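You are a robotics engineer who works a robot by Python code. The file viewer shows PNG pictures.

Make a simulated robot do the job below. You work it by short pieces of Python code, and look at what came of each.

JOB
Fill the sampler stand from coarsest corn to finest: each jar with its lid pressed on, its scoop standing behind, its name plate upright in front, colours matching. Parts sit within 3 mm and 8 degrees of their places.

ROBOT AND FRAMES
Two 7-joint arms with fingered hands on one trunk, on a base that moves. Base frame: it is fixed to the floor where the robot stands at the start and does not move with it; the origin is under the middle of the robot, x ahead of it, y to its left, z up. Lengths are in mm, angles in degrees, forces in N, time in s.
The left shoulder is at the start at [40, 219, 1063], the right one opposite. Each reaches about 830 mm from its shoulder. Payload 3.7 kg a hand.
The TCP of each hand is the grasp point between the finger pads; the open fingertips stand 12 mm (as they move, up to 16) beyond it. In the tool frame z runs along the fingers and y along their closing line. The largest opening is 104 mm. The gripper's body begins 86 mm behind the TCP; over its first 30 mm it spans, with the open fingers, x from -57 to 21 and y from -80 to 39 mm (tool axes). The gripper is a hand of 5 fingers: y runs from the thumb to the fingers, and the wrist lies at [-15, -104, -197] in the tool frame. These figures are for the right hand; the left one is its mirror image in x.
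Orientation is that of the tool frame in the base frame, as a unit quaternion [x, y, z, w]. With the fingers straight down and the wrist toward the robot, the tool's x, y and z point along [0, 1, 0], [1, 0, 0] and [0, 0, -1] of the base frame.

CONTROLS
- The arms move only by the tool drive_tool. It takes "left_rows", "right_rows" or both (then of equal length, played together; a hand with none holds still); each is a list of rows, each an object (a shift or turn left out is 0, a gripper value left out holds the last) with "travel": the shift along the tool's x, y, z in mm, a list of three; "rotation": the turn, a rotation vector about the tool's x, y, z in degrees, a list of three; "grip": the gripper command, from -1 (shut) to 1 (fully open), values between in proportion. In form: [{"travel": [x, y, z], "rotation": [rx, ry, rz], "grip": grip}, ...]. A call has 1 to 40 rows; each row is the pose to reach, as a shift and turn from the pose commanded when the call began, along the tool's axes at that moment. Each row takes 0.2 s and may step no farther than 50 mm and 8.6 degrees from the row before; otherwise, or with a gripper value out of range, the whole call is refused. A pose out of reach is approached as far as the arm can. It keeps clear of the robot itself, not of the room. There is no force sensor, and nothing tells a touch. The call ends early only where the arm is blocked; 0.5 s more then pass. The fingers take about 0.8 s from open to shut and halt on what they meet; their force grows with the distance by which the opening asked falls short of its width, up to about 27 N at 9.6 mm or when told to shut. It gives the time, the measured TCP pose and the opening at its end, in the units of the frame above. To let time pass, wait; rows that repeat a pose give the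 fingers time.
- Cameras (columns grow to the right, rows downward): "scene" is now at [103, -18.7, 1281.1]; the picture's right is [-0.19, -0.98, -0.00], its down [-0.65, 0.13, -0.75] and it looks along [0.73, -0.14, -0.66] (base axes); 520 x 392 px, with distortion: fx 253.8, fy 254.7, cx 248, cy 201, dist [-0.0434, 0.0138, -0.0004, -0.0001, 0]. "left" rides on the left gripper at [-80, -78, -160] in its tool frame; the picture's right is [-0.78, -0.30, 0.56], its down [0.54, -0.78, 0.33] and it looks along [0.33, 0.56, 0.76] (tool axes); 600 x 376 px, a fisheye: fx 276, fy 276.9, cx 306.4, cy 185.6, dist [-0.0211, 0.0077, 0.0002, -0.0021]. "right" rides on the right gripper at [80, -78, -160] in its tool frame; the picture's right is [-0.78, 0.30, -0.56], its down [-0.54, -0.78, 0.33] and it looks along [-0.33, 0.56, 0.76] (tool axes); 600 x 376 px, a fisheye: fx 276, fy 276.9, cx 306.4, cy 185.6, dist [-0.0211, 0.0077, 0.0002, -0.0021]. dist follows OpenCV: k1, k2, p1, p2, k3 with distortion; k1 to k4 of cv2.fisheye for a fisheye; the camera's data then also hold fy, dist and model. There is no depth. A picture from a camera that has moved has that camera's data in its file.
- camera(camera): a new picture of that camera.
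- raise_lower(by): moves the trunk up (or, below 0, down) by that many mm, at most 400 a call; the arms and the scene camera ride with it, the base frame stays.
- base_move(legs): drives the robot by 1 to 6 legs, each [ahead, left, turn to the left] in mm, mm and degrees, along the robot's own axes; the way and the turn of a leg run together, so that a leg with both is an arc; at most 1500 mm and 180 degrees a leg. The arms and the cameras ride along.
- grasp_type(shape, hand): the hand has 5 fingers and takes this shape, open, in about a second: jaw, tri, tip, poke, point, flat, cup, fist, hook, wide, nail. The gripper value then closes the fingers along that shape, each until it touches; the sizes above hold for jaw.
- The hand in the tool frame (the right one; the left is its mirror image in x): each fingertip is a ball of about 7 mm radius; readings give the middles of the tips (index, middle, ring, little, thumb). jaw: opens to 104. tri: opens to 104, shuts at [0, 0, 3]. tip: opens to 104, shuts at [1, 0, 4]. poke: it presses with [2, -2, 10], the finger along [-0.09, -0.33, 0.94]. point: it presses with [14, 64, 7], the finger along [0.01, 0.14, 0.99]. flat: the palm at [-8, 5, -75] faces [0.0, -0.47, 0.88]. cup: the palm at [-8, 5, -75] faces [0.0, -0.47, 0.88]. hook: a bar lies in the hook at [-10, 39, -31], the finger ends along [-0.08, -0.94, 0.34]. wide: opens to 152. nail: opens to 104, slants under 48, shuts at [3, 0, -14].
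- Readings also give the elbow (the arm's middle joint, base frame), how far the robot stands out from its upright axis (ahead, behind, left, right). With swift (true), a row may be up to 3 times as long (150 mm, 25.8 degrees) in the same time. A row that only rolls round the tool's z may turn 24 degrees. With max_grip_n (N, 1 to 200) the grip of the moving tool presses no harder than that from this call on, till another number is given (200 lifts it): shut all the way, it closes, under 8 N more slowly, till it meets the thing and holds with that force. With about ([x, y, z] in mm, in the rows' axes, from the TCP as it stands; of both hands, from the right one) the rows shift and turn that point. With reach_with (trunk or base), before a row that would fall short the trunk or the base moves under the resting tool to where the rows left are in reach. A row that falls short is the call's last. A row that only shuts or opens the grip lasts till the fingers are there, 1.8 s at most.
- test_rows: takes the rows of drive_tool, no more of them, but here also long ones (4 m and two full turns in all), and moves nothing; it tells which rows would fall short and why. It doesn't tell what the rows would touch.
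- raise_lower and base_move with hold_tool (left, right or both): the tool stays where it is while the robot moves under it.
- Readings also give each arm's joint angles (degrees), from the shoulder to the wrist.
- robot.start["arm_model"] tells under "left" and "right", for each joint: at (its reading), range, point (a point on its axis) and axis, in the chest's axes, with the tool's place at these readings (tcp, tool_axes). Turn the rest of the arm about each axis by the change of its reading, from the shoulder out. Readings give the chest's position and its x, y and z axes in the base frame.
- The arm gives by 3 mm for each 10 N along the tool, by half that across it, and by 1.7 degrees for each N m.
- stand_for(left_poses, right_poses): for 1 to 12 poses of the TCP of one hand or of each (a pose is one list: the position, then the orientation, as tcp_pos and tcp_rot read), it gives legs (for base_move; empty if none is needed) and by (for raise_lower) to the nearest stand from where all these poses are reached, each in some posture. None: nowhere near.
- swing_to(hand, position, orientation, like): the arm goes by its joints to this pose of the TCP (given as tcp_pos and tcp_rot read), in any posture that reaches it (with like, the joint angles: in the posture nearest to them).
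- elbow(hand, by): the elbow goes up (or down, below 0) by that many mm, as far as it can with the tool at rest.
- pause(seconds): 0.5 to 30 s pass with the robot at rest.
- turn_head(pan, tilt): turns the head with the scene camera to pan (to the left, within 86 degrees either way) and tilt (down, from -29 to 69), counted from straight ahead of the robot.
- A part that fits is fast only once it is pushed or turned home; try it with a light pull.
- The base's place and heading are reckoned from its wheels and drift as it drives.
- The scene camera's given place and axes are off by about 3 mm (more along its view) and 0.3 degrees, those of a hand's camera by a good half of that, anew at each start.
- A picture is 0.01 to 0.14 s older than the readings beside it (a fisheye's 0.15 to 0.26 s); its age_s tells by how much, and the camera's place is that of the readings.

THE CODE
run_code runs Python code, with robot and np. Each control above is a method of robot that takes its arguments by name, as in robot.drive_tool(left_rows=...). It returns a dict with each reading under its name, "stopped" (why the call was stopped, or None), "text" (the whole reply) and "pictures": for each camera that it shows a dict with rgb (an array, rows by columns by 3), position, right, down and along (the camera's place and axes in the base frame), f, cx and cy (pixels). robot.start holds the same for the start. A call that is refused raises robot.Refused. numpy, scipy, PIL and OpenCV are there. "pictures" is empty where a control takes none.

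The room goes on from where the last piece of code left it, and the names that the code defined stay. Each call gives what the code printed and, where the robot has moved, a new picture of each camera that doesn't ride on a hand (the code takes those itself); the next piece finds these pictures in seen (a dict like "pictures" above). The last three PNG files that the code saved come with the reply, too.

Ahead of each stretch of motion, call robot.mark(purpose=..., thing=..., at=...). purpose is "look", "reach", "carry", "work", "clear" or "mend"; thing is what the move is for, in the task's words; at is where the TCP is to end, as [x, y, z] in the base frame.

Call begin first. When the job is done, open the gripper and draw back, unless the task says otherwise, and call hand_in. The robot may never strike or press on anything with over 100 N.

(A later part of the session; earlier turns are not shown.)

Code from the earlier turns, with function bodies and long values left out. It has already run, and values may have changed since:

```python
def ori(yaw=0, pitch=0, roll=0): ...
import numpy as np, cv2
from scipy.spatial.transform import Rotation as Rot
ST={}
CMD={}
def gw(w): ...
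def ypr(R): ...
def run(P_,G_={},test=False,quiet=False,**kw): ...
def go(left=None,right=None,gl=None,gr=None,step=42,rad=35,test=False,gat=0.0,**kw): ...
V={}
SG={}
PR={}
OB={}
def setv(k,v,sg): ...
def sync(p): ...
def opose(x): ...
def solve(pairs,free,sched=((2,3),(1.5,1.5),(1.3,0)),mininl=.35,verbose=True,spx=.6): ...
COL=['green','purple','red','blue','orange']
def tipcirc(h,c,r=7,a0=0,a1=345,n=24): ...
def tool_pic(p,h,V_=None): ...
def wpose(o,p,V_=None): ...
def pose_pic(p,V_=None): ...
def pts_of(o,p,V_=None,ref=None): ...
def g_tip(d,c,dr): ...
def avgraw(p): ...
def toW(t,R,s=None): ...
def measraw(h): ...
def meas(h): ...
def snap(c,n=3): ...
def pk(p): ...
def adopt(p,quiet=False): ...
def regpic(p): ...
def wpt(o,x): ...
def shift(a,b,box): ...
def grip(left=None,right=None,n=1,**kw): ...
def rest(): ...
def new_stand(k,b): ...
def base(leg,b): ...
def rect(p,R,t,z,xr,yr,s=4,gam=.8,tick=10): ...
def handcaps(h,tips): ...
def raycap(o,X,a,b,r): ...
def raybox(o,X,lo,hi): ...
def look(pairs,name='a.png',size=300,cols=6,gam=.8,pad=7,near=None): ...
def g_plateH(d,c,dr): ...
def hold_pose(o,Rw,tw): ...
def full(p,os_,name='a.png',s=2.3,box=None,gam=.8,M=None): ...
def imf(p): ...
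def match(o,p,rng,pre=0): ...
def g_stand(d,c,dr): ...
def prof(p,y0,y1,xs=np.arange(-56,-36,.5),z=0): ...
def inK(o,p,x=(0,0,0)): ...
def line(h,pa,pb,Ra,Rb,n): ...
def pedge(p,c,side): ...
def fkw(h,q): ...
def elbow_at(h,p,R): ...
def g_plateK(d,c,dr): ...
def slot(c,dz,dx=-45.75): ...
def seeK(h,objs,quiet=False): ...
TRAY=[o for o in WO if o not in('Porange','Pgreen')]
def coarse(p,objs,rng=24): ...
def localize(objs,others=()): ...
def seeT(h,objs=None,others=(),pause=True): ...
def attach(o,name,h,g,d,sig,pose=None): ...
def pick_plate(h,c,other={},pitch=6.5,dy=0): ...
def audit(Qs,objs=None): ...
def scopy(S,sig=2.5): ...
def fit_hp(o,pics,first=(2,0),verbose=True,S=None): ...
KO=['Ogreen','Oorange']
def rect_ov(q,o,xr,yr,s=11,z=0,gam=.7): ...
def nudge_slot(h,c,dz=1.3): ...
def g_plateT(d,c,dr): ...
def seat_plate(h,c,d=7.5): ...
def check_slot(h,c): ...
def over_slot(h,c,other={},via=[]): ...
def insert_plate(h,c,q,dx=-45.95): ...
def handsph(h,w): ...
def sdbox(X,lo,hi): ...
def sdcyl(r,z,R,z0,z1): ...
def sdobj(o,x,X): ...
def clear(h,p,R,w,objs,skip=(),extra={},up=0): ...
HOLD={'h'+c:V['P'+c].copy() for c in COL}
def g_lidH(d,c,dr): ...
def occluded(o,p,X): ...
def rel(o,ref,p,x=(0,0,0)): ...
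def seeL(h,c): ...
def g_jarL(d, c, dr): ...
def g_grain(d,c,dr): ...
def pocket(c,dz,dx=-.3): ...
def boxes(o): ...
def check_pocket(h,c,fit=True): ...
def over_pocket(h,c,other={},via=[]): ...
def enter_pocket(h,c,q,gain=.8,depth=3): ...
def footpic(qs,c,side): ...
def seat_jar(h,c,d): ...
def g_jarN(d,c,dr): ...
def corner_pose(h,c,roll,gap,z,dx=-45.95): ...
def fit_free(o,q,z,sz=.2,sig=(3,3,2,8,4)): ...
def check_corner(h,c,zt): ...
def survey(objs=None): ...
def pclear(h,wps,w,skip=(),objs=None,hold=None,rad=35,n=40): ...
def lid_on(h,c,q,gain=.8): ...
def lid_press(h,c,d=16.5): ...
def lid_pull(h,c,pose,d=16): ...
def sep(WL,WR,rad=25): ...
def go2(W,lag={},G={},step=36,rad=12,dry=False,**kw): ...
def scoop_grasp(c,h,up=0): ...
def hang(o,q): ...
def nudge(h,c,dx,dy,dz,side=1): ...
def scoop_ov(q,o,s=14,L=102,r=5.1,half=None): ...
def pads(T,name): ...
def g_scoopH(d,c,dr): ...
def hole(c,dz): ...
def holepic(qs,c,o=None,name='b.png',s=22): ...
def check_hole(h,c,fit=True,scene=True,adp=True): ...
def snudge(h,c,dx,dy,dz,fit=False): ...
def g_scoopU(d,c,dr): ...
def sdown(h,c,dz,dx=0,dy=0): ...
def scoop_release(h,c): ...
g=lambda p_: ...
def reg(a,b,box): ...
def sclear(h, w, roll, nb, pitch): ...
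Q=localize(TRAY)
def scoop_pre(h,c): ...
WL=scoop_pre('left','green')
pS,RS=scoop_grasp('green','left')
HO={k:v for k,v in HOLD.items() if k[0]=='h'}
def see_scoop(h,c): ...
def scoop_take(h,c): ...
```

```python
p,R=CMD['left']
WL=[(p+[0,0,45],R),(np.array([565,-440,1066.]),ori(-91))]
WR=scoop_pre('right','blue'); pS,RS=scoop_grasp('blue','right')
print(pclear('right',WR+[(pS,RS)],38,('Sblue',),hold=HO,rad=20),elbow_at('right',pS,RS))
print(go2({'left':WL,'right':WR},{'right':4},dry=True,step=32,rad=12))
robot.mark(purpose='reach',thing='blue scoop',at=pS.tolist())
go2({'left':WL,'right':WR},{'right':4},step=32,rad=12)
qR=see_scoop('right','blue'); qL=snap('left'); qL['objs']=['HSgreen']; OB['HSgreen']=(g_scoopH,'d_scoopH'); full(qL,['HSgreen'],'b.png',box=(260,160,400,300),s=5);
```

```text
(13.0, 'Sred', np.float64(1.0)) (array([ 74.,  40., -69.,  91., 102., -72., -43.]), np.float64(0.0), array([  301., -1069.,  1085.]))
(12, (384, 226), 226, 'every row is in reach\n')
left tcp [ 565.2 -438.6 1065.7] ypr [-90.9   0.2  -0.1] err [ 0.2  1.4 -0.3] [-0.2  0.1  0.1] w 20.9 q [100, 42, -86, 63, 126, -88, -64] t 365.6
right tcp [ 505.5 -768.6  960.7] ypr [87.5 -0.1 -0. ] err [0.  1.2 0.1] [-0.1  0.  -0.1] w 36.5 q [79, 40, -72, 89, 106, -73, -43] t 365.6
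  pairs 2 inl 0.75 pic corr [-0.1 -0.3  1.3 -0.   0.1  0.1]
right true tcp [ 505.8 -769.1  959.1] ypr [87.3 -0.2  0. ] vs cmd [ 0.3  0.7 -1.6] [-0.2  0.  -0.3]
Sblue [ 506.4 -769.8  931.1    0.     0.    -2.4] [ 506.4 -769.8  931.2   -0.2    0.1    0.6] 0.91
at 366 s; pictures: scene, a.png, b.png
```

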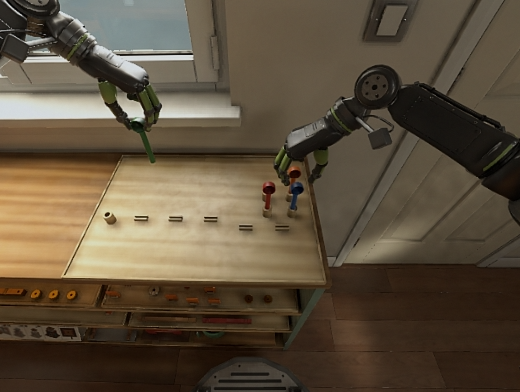

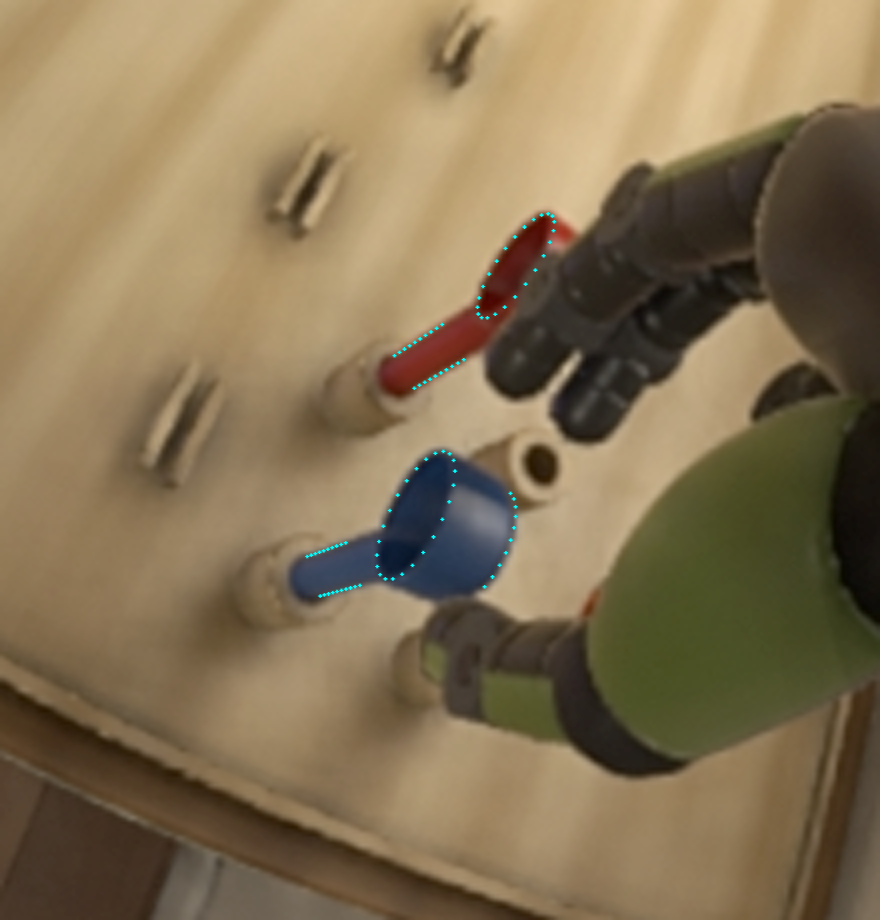

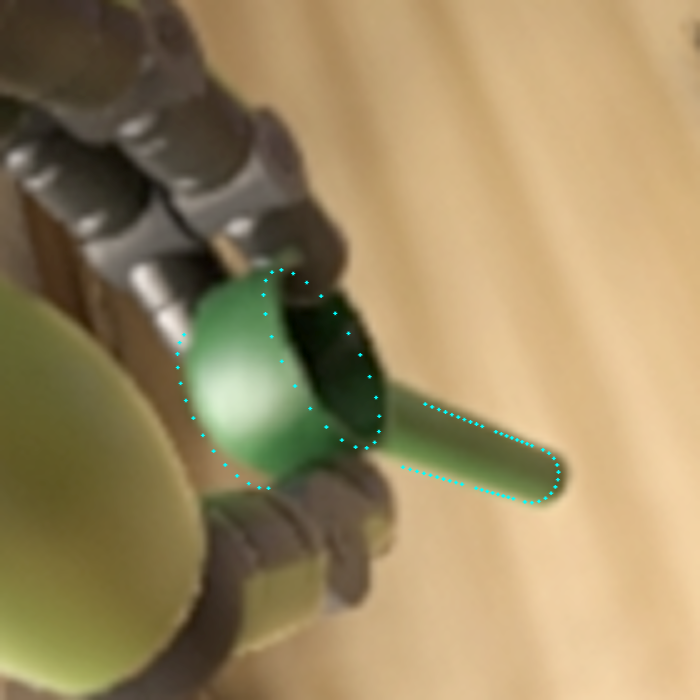

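```python
def fit_held(h,c,ref,sig=(2,2,2,3,3,8),name='b.png'):
    o='HS'+c; OB[o]=(g_scoopH,'d_scoopH'); q=snap(h); oh='left' if h=='right' else 'right'
    qs=snap('scene'); qs['sib']={h:q,oh:snap(oh)}; others=(list(TRAY) if ref=='T' else list(KO)); q['objs']=others+[o]; qs['objs']=others+[o]
    solve([(o_,qs) for o_ in (TRAY if ref=='T' else ['K'])],[pk(qs)],verbose=0,mininl=0)
    v=V[o].copy(); PR[o]=v.copy(); SG[o][:]=sig
    solve([(o,q),(o,qs)],[o],sched=((4,2),(3,0),(2,0),(1.3,0)),mininl=0,verbose=0); print(o,v.round(1),'->',V[o].round(1),[round(m['inl'],2) for m in solve.M],np.array(ST[h+'_fingertips'])[[0,1,4]].tolist())
    look([(o,q),(o,qs)],name,size=600,cols=2); return q
fit_held('left','green','T');
```

```text
HSgreen [-0.3  0.8 -1.1  0.9 -0.4 88.7] -> [ 1.  -1.5 -0.5  1.6  0.8 84.8] [0.85, 0.95] [[-8.8, 17.2, 3.5], [6.8, 15.3, 3.6], [-1.0, -20.2, 3.0]]
at 366 s; pictures: b.png
```

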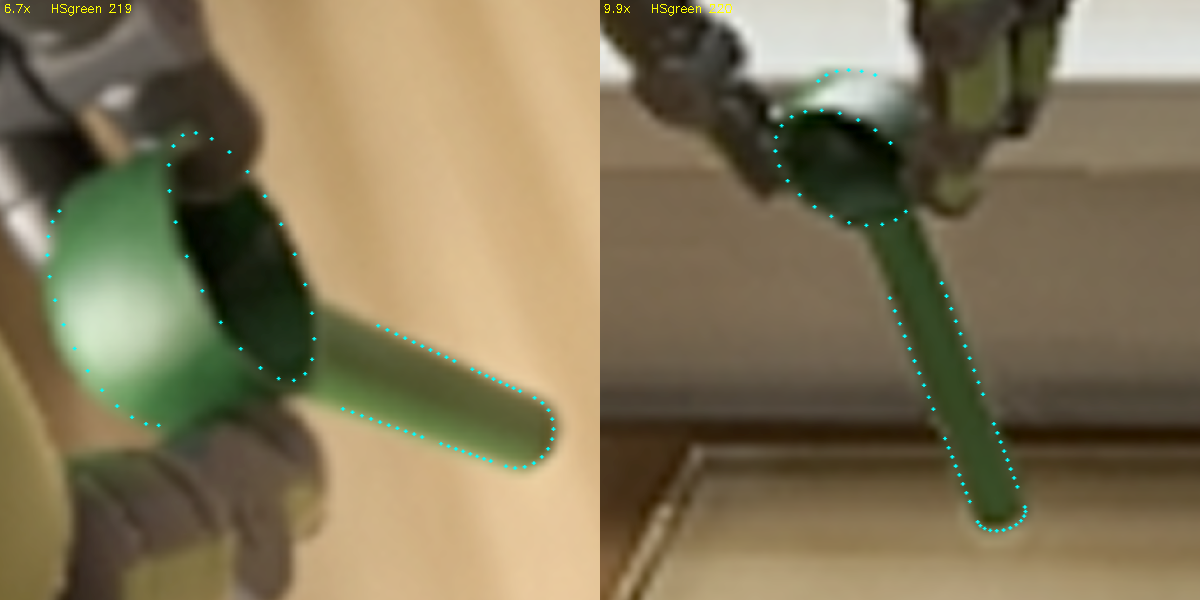

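```python
qR=scoop_take('right','blue'); print(ST['right_opening'] if 'right_opening' in ST else '',np.array(ST['right_fingertips'])[[0,1,4]].tolist())
```

```text
right tcp [ 505.8 -771.1  935.2] ypr [88.  -0.1  0.2] err [ 0.3 -1.4  1.5] [-0.1  0.2  0.4] w 36.5 q [76, 40, -73, 89, 105, -71, -46] t 367.1
right tcp [ 504.  -770.7  934.5] ypr [88.  -0.1  0.2] err [-1.5 -1.   0.8] [-0.1  0.2  0.4] w 25.5 q [76, 40, -73, 89, 105, -71, -45] t 368.0
  tips right [[9.3, 20.4, 4.4], [-9.5, 19.1, 3.2], [-0.4, -21.3, 2.6]]
  pairs 1 inl 0.82 pic corr [ 0.2  0.1  0.1 -0.   0.  -0. ]
right true tcp [ 504.8 -770.7  934.3] ypr [87.9 -0.2  0.2] vs cmd [-0.7 -1.   0.6] [-0.2  0.2  0.3]
[  1.1  -1.4  -3.2  -0.1   0.7 -87.6] 0.8448275862068966
 [[9.4, 19.0, 4.1], [-9.5, 19.1, 3.2], [-0.1, -20.3, 2.9]]
at 368 s; pictures: scene, a.png
```

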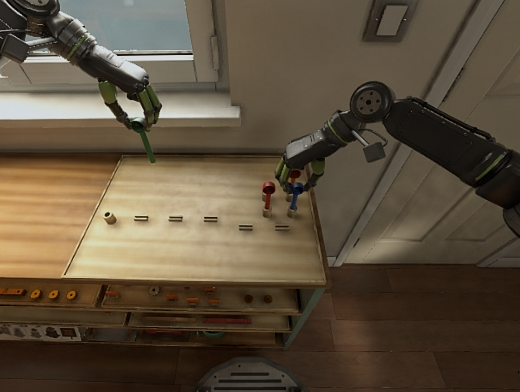

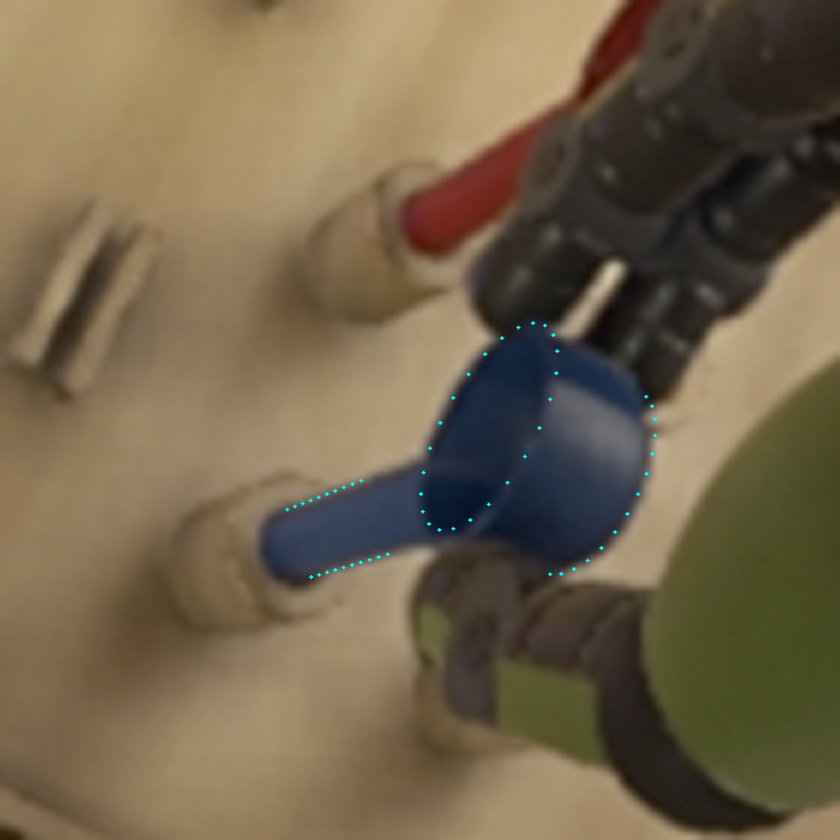

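```python
p,R=CMD['right']
WR=[(p+[0,0,40],R),(np.r_[p[:2],1064],R),(np.array([555,-665,1068.]),ori(88))]
robot.mark(purpose='carry',thing='green scoop and blue scoop',at=[580,320,1068])
go(right=WR,rad=22,step=34)
fit_held('right','blue','T',name='a.png');
```

```text
right tcp [ 555.2 -665.3 1068.5] ypr [88.   0.2  0. ] err [ 0.2 -0.3  0.5] [ 0.2 -0.  -0. ] w 24.4 q [92, 18, -71, 66, 108, -80, -40] t 371.5
HSblue [  1.1  -1.4  -3.2  -0.1   0.7 -87.6] -> [ -0.2  -0.7  -1.9  -1.2  -1.3 -86. ] [0.86, 0.96] [[9.4, 19.0, 4.1], [-9.5, 19.1, 3.2], [-0.1, -20.3, 2.9]]
at 372 s; pictures: scene, a.png
```

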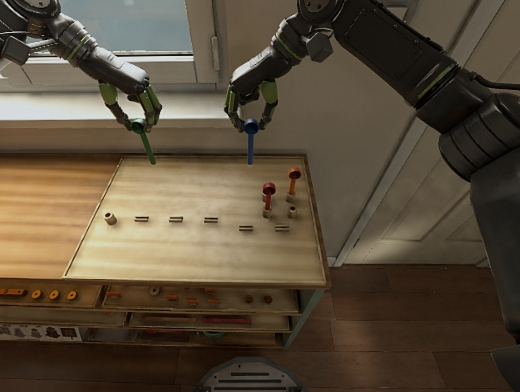

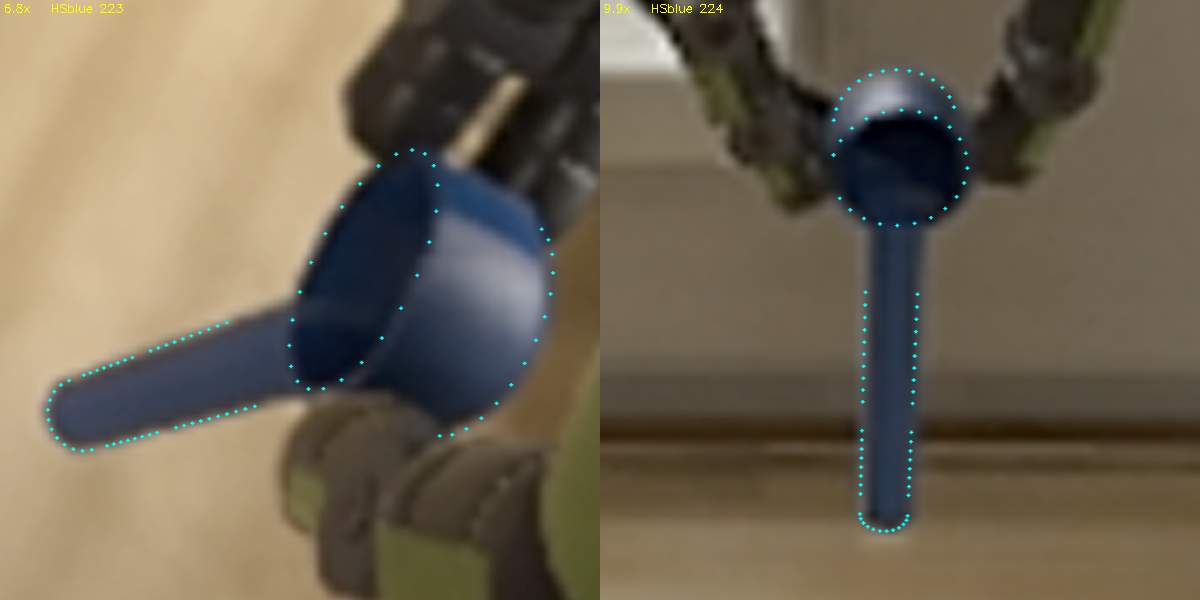

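```python
base([-6,985,0],[560,420,0])
Q=localize(['K'],KO+['HSgreen','HSblue']); print(CMD['left'][0],CMD['right'][0])
fit_held('left','green','K',sig=(1,1,1,2,2,4),name='a.png'); fit_held('right','blue','K',sig=(1,1,1,2,2,4),name='b.png')
full(Q[0],['K']+KO,'c.png',s=2.3);
```

```text
[48.5, 307.8, -2.2] 377.2
coarse [ 3.6 -4.   6.   0.5] s14 [-4.5  6.  -0.1] pairs 3 inl 0.89 [[0.0, 0.0, -0.1, -0.0, -0.0, 0.0], [0.9, 0.0, 0.5, -0.0, 0.1, -0.1], [0.9, 0.1, -0.3, -0.0, 0.0, 0.1]]
[ 595.58  518.83 1066.95] [ 582.12  290.51 1068.8 ]
HSgreen [ 1.  -1.5 -0.5  1.6  0.8 84.8] -> [ 0.8 -1.1 -0.7  0.8  0.5 84.7] [0.77, 0.84] [[-8.8, 17.2, 3.5], [7.8, 14.4, 4.5], [-1.0, -20.3, 3.5]]
HSblue [ -0.2  -0.7  -1.9  -1.2  -1.3 -86. ] -> [  0.   -1.2  -2.5  -1.4  -1.2 -85.7] [0.84, 0.96] [[7.4, 18.5, 4.1], [-9.5, 19.1, 3.2], [-0.1, -20.3, 2.9]]
at 378 s; pictures: scene, a.png, b.png, c.png
```

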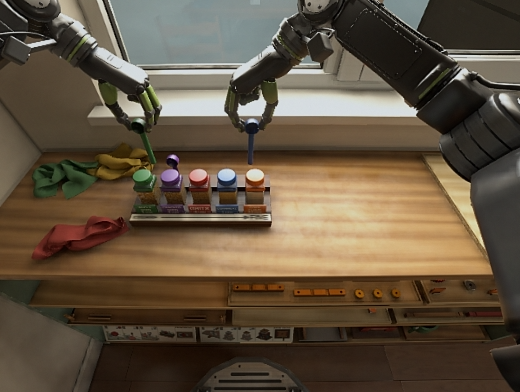

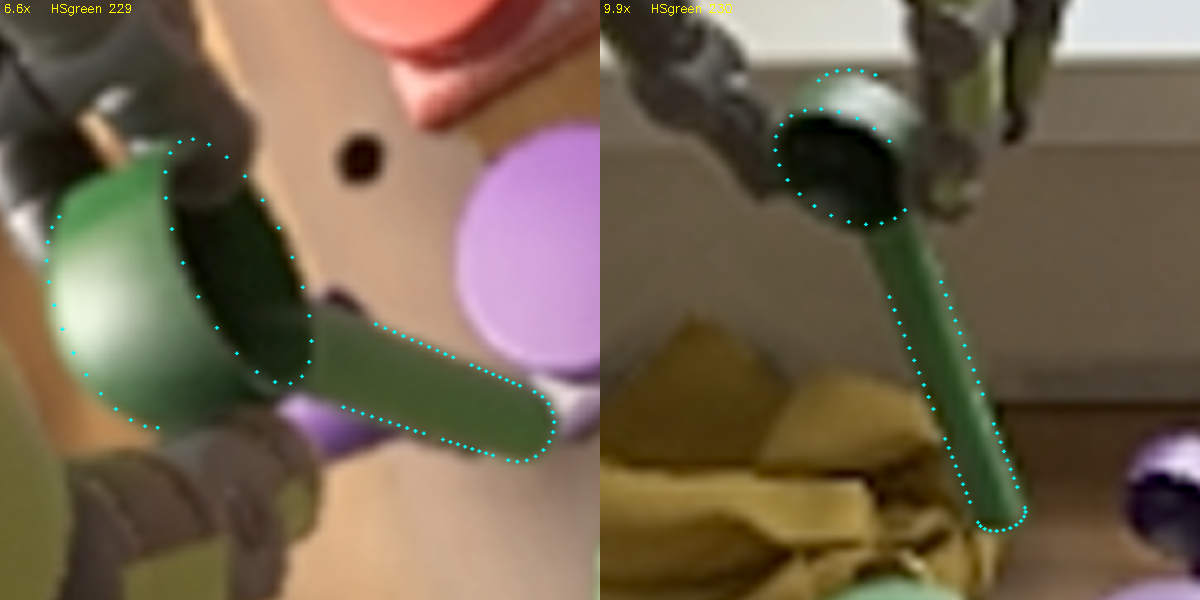

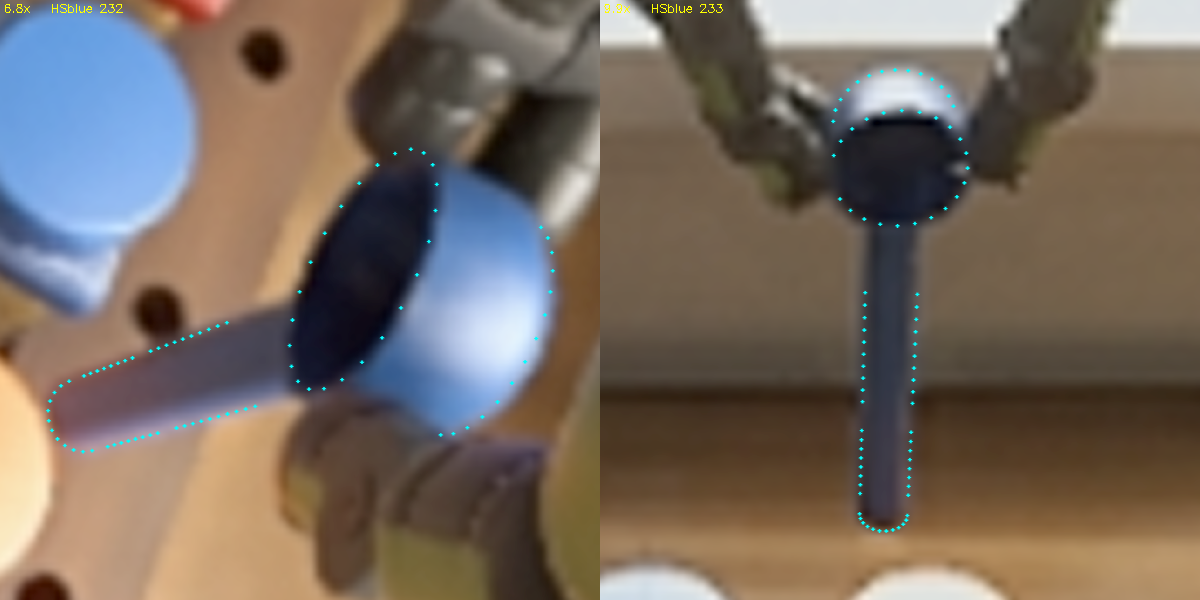

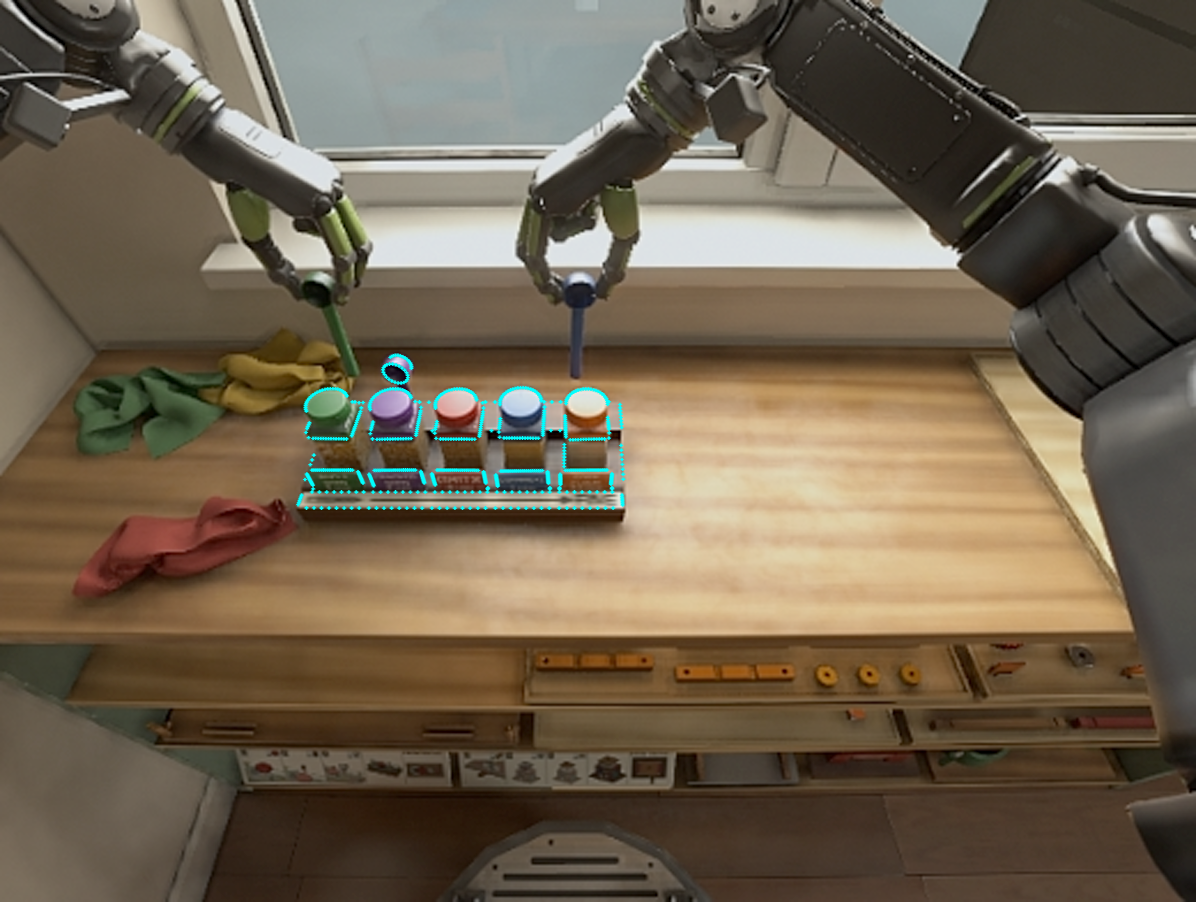

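```python
V['HSblue'][5]=-87.5
def hole_path(c):
    pp,Rp=hold_pose('HS'+c,*hole(c,6)); return pp,Rp,[(pp+[-3,0,82],Rp),(pp+[0,0,45],Rp),(pp+[0,0,12],Rp),(pp,Rp)]
pg,Rg,WL=hole_path('green'); pb,Rb,WR=hole_path('blue')
print(ypr(Rg),ypr(Rb),elbow_at('left',pg,Rg),elbow_at('right',pb,Rb))
r=go2({'left':WL+[(pg-[0,0,39],Rg)],'right':WR+[(pb-[0,0,39],Rb)]},dry=True,step=28); print(r)
assert r[3].startswith('every')
robot.mark(purpose='carry',thing='green scoop and blue scoop',at=pg.tolist())
go(left=WL,right=WR,step=26,rad=12)
qL=check_hole('left','green'); qR=check_hole('right','blue')
holepic([qL],'green','HSgreen','a.png'); holepic([qR],'blue','HSblue','b.png')
```

```text
[-87.01   0.54  -0.68] [85.15 -1.2   1.31] (array([ 83.,  39., -69.,  52., 111., -89., -71.]), np.float64(0.0), array([ 361.,  705., 1131.])) (array([ 85.,   3., -71.,  46., 100., -76., -47.]), np.float64(0.0), array([ 398.,   82., 1135.]))
(8, (348, 205), 205, 'every row is in reach\n')
left tcp [635.9 553.1 977.1] ypr [-87.3   0.6  -0.5] err [-0.1 -0.5 -0.5] [-0.  -0.2 -0.3] w 20.5 q [91, 40, -88, 52, 125, -82, -75] t 379.9
right tcp [625.8 349.  978.6] ypr [85.2 -0.9  1.2] err [ 0.5 -0.  -1. ] [ 0.3 -0.1  0. ] w 22.3 q [86, 4, -74, 45, 104, -74, -49] t 379.9
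  K inl 0.81 pic corr [-0.4  0.3 -0.3  0.   0.1 -0.1]
left true tcp [635.6 552.9 978.1] ypr [-87.2   0.7  -0.6] vs cmd [-0.3 -0.6  0.4] [-0.1 -0.1 -0.2]
[0.84, 0.96] [ 0.7 -1.1 -0.5  0.5  0.7 84.8] tip err [-0.8 -0.5  6.6] [ 0.   0.2 -0. ]
  K inl 0.72 pic corr [ 0.6 -0.3 -0.8  0.1 -0.1  0. ]
right true tcp [625.4 349.1 978.8] ypr [85.2 -1.1  1.3] vs cmd [ 0.1  0.1 -0.8] [0.1 0.  0. ]
[0.8, 0.92] [ -0.1  -1.1  -3.    0.4  -1.1 -85.5] tip err [-3.3  0.2  4.8] [0.1 1.9 2. ]
at 381 s; pictures: scene, a.png, b.png
```

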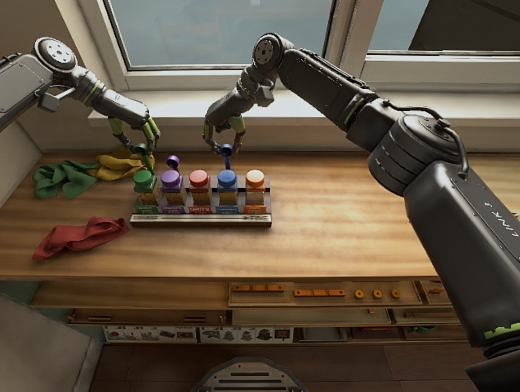

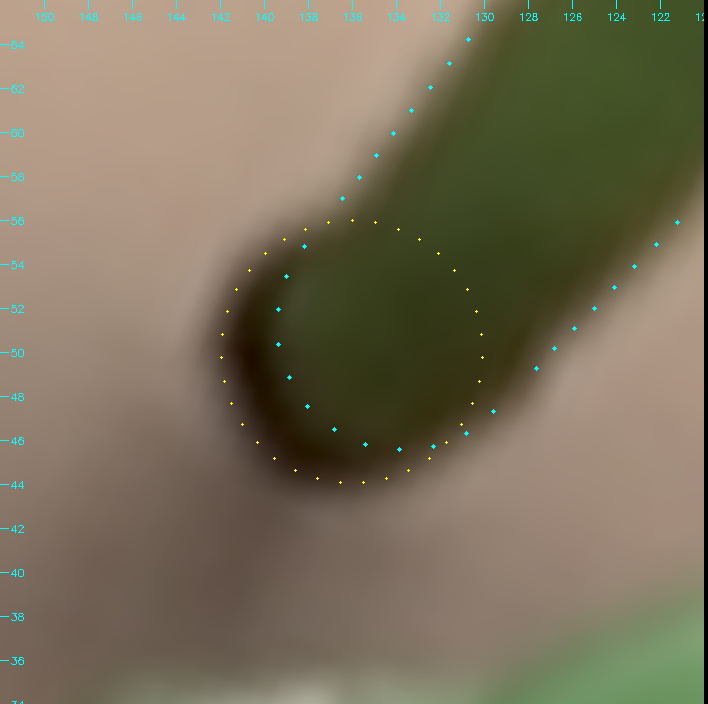

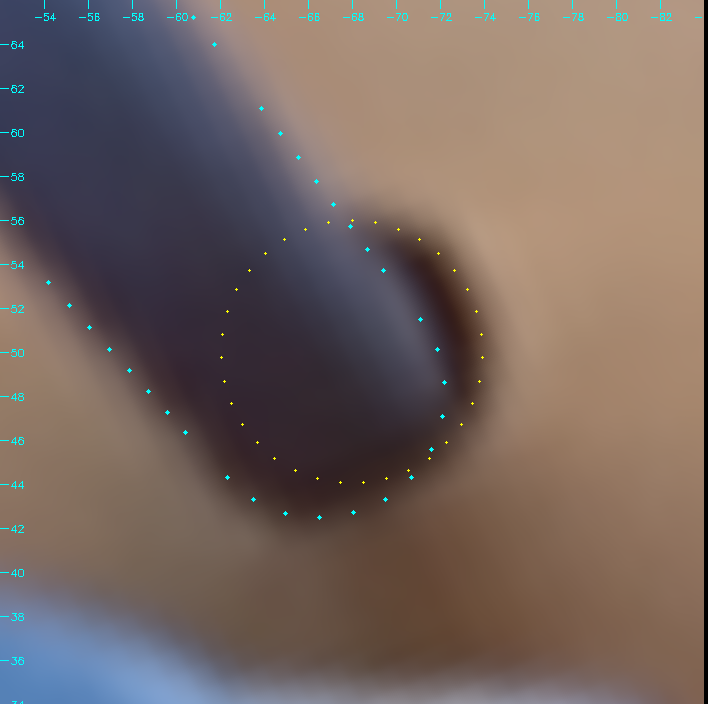

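```python
def snudge2(D,ks=(.15,.6,1),fit=True):
    Rk,tk=opose(V['K']); P_={}
    for h,(c,dx,dy,dz,rot) in D.items():
        p,R=CMD[h]; R2=Rot.from_rotvec(Rk@np.radians(rot)).as_matrix()@R; P_[h]=[(p+Rk@[dx,dy,dz*k],R2) for k in ks]
    run(P_,quiet=True); out={}
    for i,(h,(c,*_)) in enumerate(D.items()):
        if i: 
            global rest; r0=rest; rest=lambda:None
            try: out[h]=check_hole(h,c,fit=fit,adp=False)
            finally: rest=r0
        else: out[h]=check_hole(h,c,fit=fit,adp=False)
    for h,(c,*_) in D.items(): holepic([out[h]],c,'HS'+c,'a.png' if h=='left' else 'b.png')
    return out
out=snudge2({'left':('green',.7,.5,-4.8,[0,0,0]),'right':('blue',0,-.3,-3,[0,-1.8,0])})
```

```text
K inl 0.82 pic corr [-0.2 -0.1  0.4  0.   0.1 -0.1]
follow [ 0.1 -0.2  0.4]
[0.83, 0.98] [ 0.7 -1.1 -0.7  0.2  1.4 85. ] tip err [-0.5  1.1  2. ] [0.7 0.6 0.2]
  K inl 0.74 pic corr [ 0.9 -0.1 -0.4  0.1 -0.   0. ]
follow [-0.1 -1.4  0.8]
[0.79, 0.96] [ -0.2  -1.2  -3.3   0.4  -1.3 -84.3] tip err [ 0.1 -1.4  2.2] [0.2 0.  3.3]
at 382 s; pictures: scene, a.png, b.png
```

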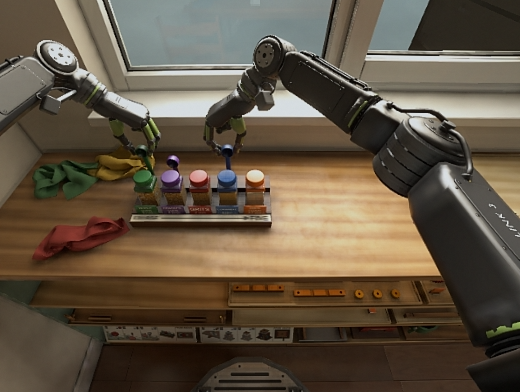

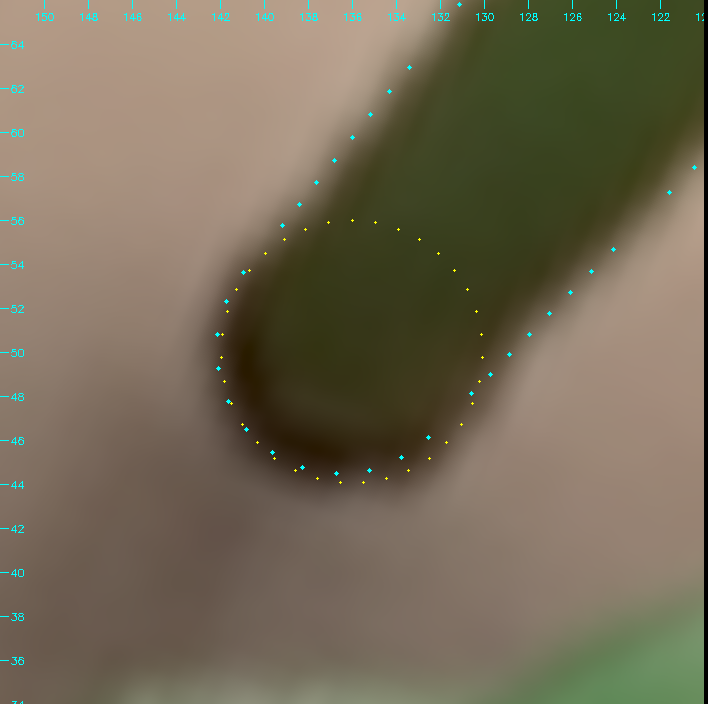

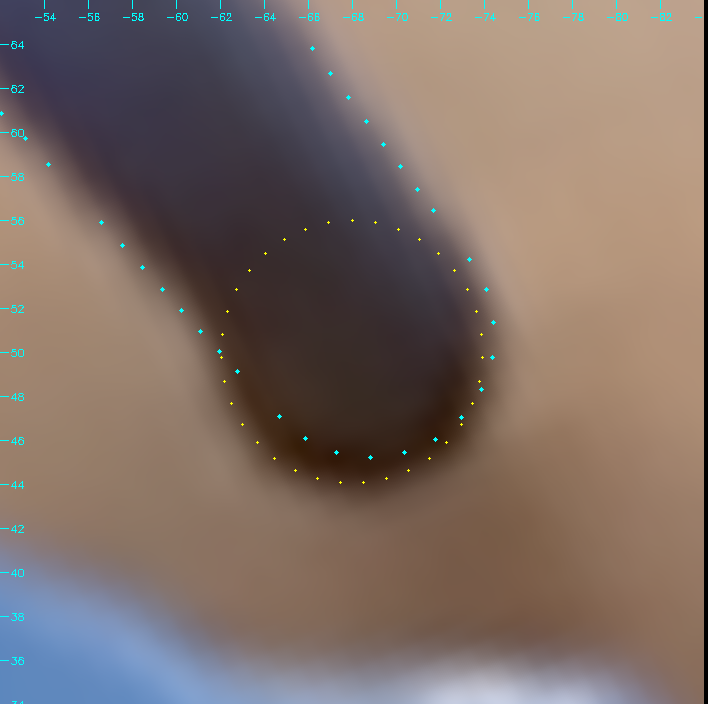

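```python
for c in ('green','blue'): OB['HS'+c]=(g_scoopU,'d_scoopH')
out=snudge2({'left':('green',.1,.2,-6.4,[0,0,0]),'right':('blue',-.1,1.0,-6.2,[0,0,0])},ks=(0,.25,.65,1))
look([('HSgreen',out['left']),('HSblue',out['right'])],'c.png',size=500,cols=2)
```

```text
K inl 0.78 pic corr [-0.6 -0.2 -0.3  0.   0.  -0.1]
follow [ 0.4  0.2 -0.9]
[0.76, 0.97] [ 0.9 -0.7 -0.5  0.5  0.9 83.4] tip err [ 0.9  0.6 -5.5] [ 0.2  0.2 -1.4]
  K inl 0.77 pic corr [-0.2 -0.5 -0.6  0.1 -0.1  0.1]
follow [-0.1 -0.1  0.3]
[0.81, 0.92] [ -0.1  -1.2  -3.4  -0.1  -1.1 -83.6] tip err [ 0.7  0.5 -4.5] [-0.  -0.4  4. ]
at 384 s; pictures: scene, a.png, b.png, c.png
```

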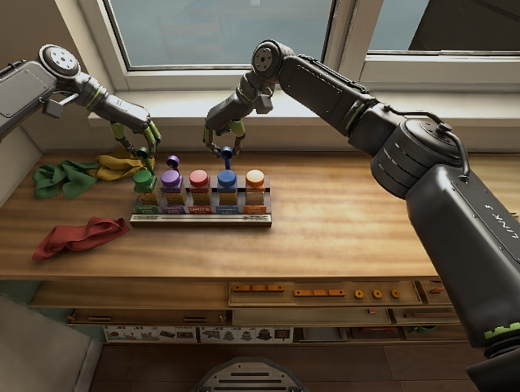

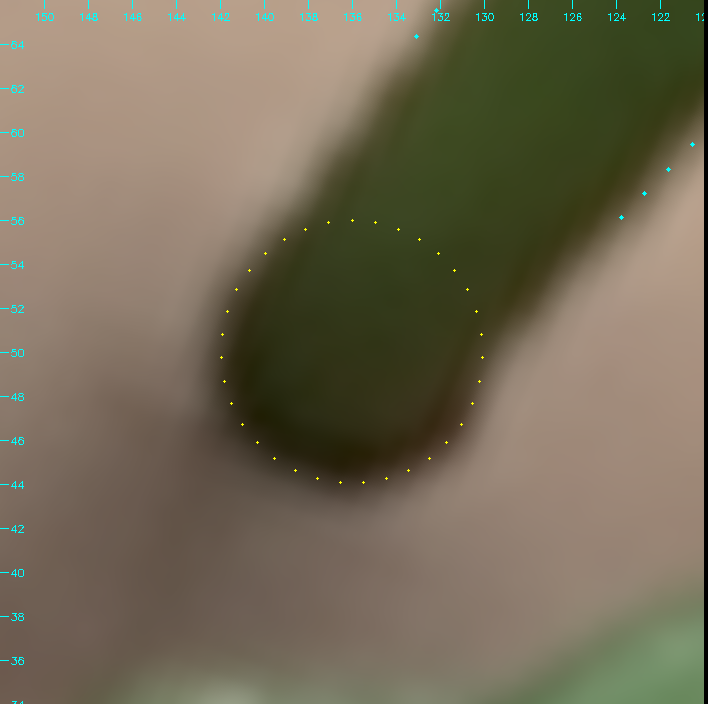

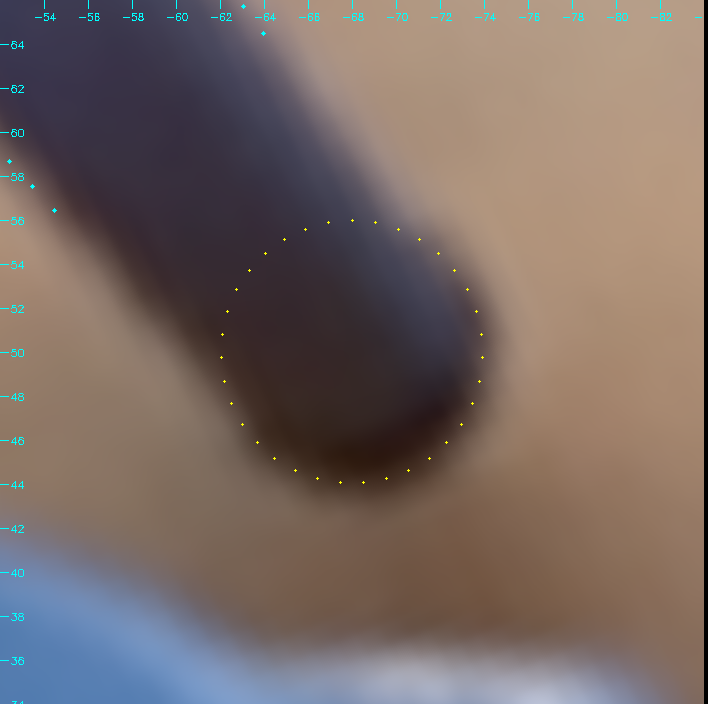

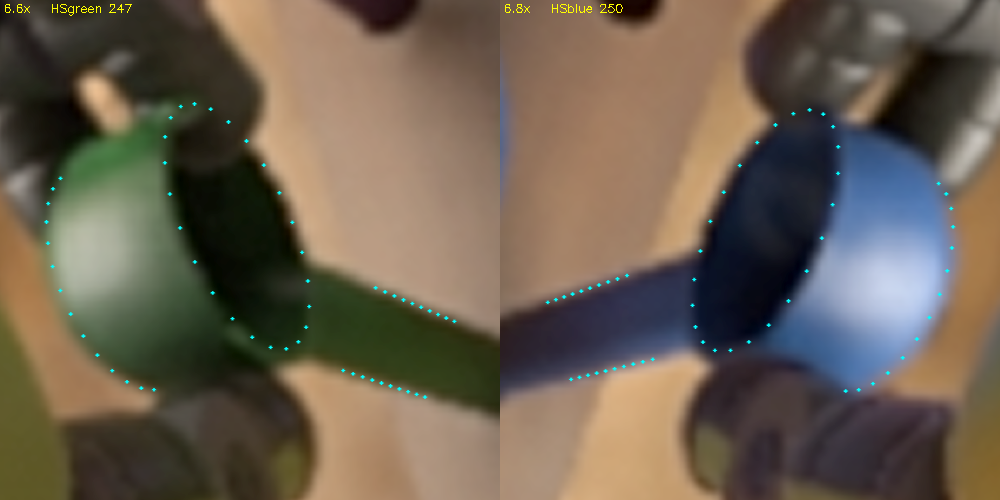

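```python
out=snudge2({'left':('green',-.3,-.2,-26.8,[0,0,1.5]),'right':('blue',-.2,0,-28,[0,0,-2.5])},ks=(.15,.45,.75,.93,1))
look([('HSgreen',out['left']),('HSblue',out['right'])],'c.png',size=500,cols=2)
```

```text
K inl 0.77 pic corr [-0.6  0.2  0.2  0.   0.1 -0. ]
follow [ 0.8 -0.3 -0.1]
[0.81, 0.94] [ 0.9 -0.9 -0.5  0.2  1.  83.1] tip err [  0.2   0.2 -31.5] [ 0.3  0.6 -0.3]
  K inl 0.72 pic corr [ 0.6  0.4  0.3 -0.  -0.1  0.1]
follow [ 0.2 -0.   1.8]
[0.81, 0.92] [  0.   -1.3  -3.1  -0.   -0.6 -85.6] tip err [  0.7   0.6 -30.8] [-0.1 -0.3 -0.7]
at 386 s; pictures: scene, a.png, b.png, c.png
```

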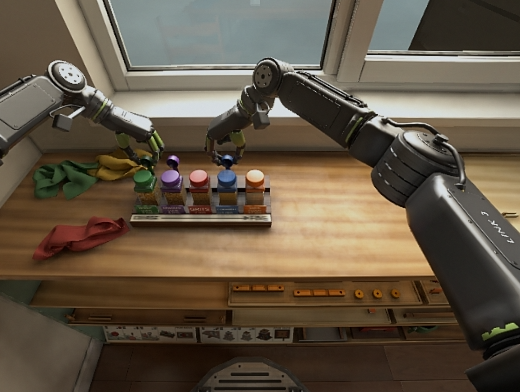

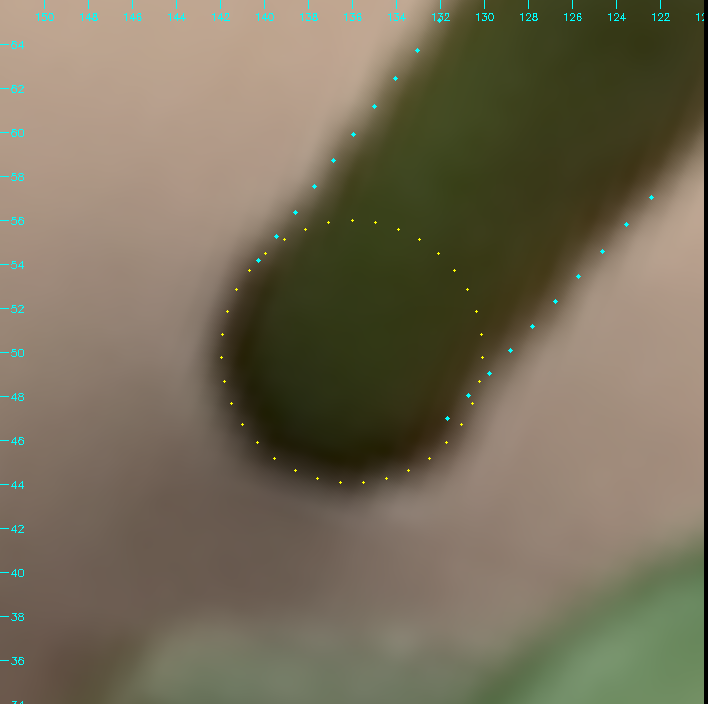

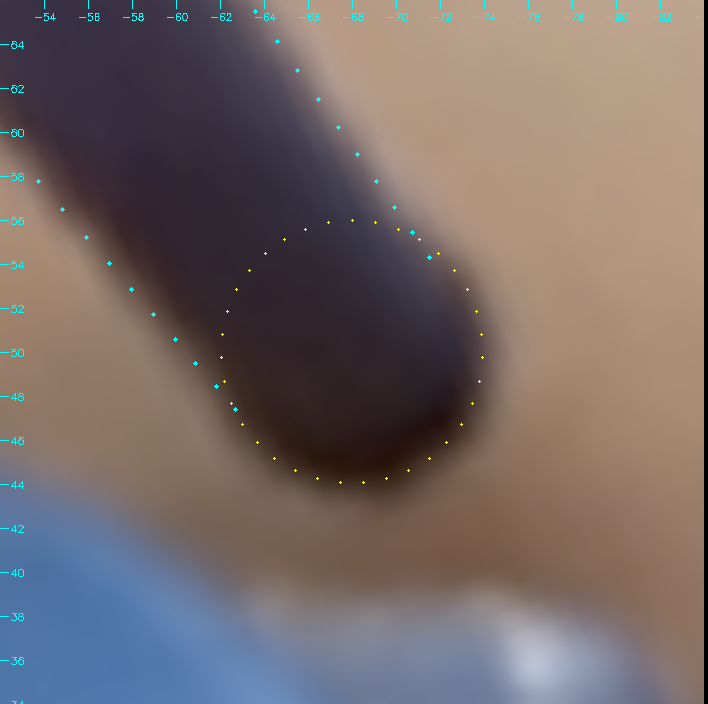

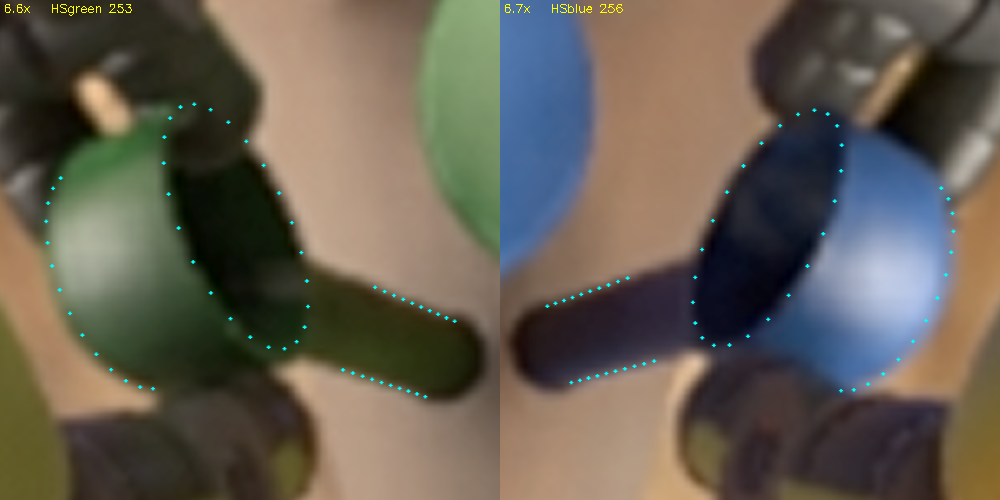

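```python
def release2(D):
    robot.mark(purpose='clear',thing=' and '.join(c+' scoop' for c in D.values()),at=(CMD[list(D)[0]][0]+[0,0,60]).tolist())
    grip(**{h:gw(39) for h in D})
    for c in D.values():
        Rk,t_=hole(c,-31.3); OB['U'+c]=(g_scoopU,'d_scoopH'); setv('U'+c,np.r_[t_,0,0,V['K'][5]],[2,2,1,2,2,8]); KO.append('U'+c)
    rest(); Q=[snap(c) for c in('scene','left','right')]
    for q in Q: q['objs']=list(KO)
    Q[0]['sib']={'left':Q[1],'right':Q[2]}
    solve([('K',q) for q in Q],[pk(q) for q in Q],sched=((2,3),(1.5,0),(1.3,0)),verbose=0,mininl=0)
    U=[o for o in KO if o[0]=='U']
    solve([(o,q) for o in U for q in Q],U,sched=((2.5,0),(2,0),(1.3,0)),mininl=0.25,verbose=0)
    for o in U: b,a=inK(o,Q[0]); print(o,(b-[50,(2-COL.index(o[1:]))*68,0]).round(1),a.round(1))
    look([('U'+c,q) for h,c in D.items() for q in (Q[0],Q[1 if h=='left' else 2])],'a.png',size=400,cols=4); return Q
Q=release2({'left':'green','right':'blue'})
```

```text
left tcp [636.7 553.7 940. ] ypr [-85.7   0.7  -0.6] err [ 0.5  0.3 -0.1] [ 0. -0.  0.] w 39.4 q [87, 40, -87, 52, 124, -78, -76] t 387.4
right tcp [626.3 350.4 941.2] ypr [82.6 -0.7 -0.4] err [ 1.1  0.6 -0.4] [ 0.3  0.  -0. ] w 39.7 q [82, 6, -75, 51, 100, -69, -46] t 387.4
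  tips left [[-8.5, 26.2, 4.3], [8.3, 26.6, 3.6], [-0.6, -27.7, 3.2]]
  tips right [[8.5, 27.1, 3.7], [-9.3, 26.8, 3.8], [-0.7, -27.2, 3.1]]
Upurple [-0.5  0.4 89.8] [-0.3 -0.4 -3.5]
Ugreen [ 0.5 -0.7 88.9] [ 0.2  0.1 -1.6]
Ublue [ 0.1  0.3 90.3] [ 0.2 -0.3  0.7]
at 388 s; pictures: scene, a.png
```

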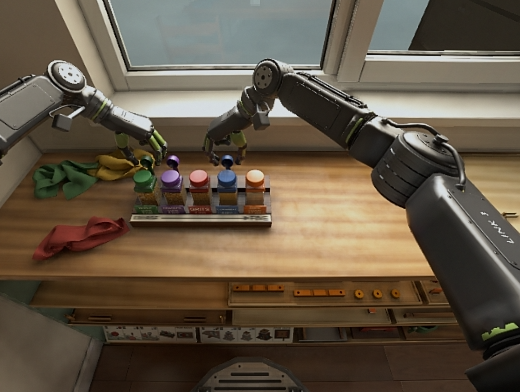

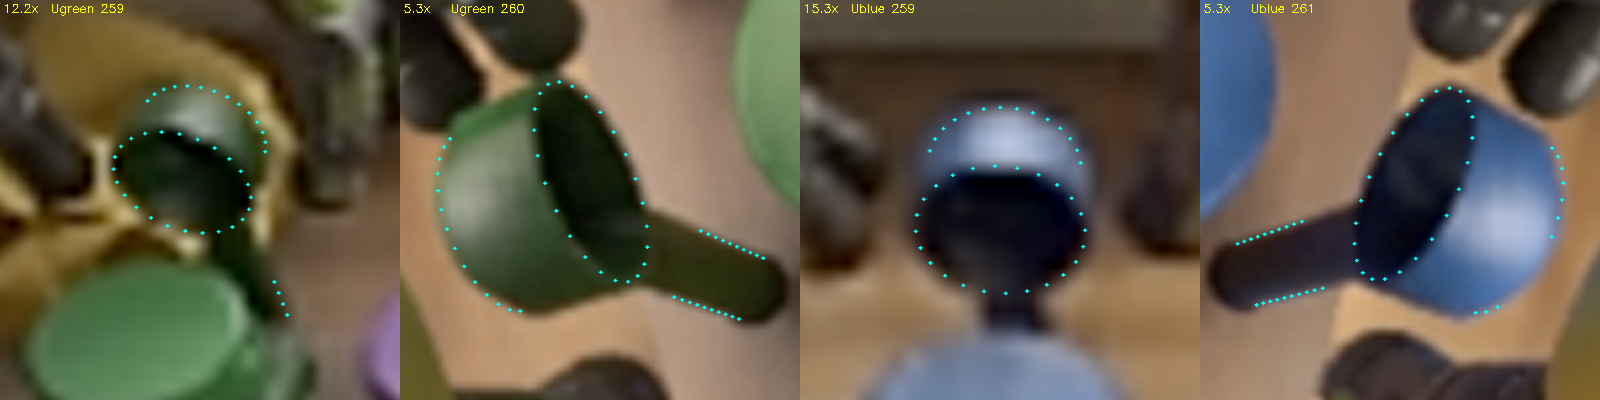

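```python
(pl,Rl),(pr,Rr)=CMD['left'],CMD['right']
WL=[(pl+[0,0,58],Rl),(np.array([545,330,1012.]),ori(-93))]; WR=[(pr+[0,0,58],Rr),(np.array([545,40,1008.]),ori(87))]
print(go2({'left':WL,'right':WR},{},dry=True,step=40,rad=20))
go2({'left':WL,'right':WR},{},step=40,rad=20)
robot.mark(purpose='reach',thing='red scoop and orange scoop',at=[515,-635,1012])
base([10,-975,0],[540,-740,0])
Q=localize(TRAY); print(audit(Q)); print(CMD['right'][0],CMD['left'][0])
look([(o,q) for q in Q for o in TRAY],'a.png',size=330,cols=6)
```

```text
(11, (342, 204), 204, 'every row is in reach\n')
left tcp [ 543.8  329.7 1009.4] ypr [-92.9  -0.1   0.2] err [-1.2 -0.3 -2.6] [ 0.1 -0.2  0.1] w 39.4 q [96, 30, -89, 83, 118, -66, -42] t 391.3
right tcp [ 545.4   40.5 1007.6] ypr [87.1  0.  -0.2] err [ 0.4  0.5 -0.4] [-0.  -0.2  0.1] w 39.7 q [82, 51, -66, 76, 114, -88, -62] t 391.3
[20.4, -655.5, -1.7] 397.0
coarse [  5.1 -12.    4.   -0.5] s15 [-10.7   3.8  -0.2] pairs 5 inl 0.90 [[0.4, 0.0, 0.3, 0.0, -0.0, -0.0], [-0.8, -1.0, -0.2, 0.1, -0.0, -0.0], [-0.1, -0.9, 1.0, 0.0, 0.0, -0.0]]
{'Sred': 1.0, 'Sorange': 0.98}
[ 512.94 -924.7  1007.54] [ 511.68 -637.76 1010.59]
at 398 s; pictures: scene, a.png
```

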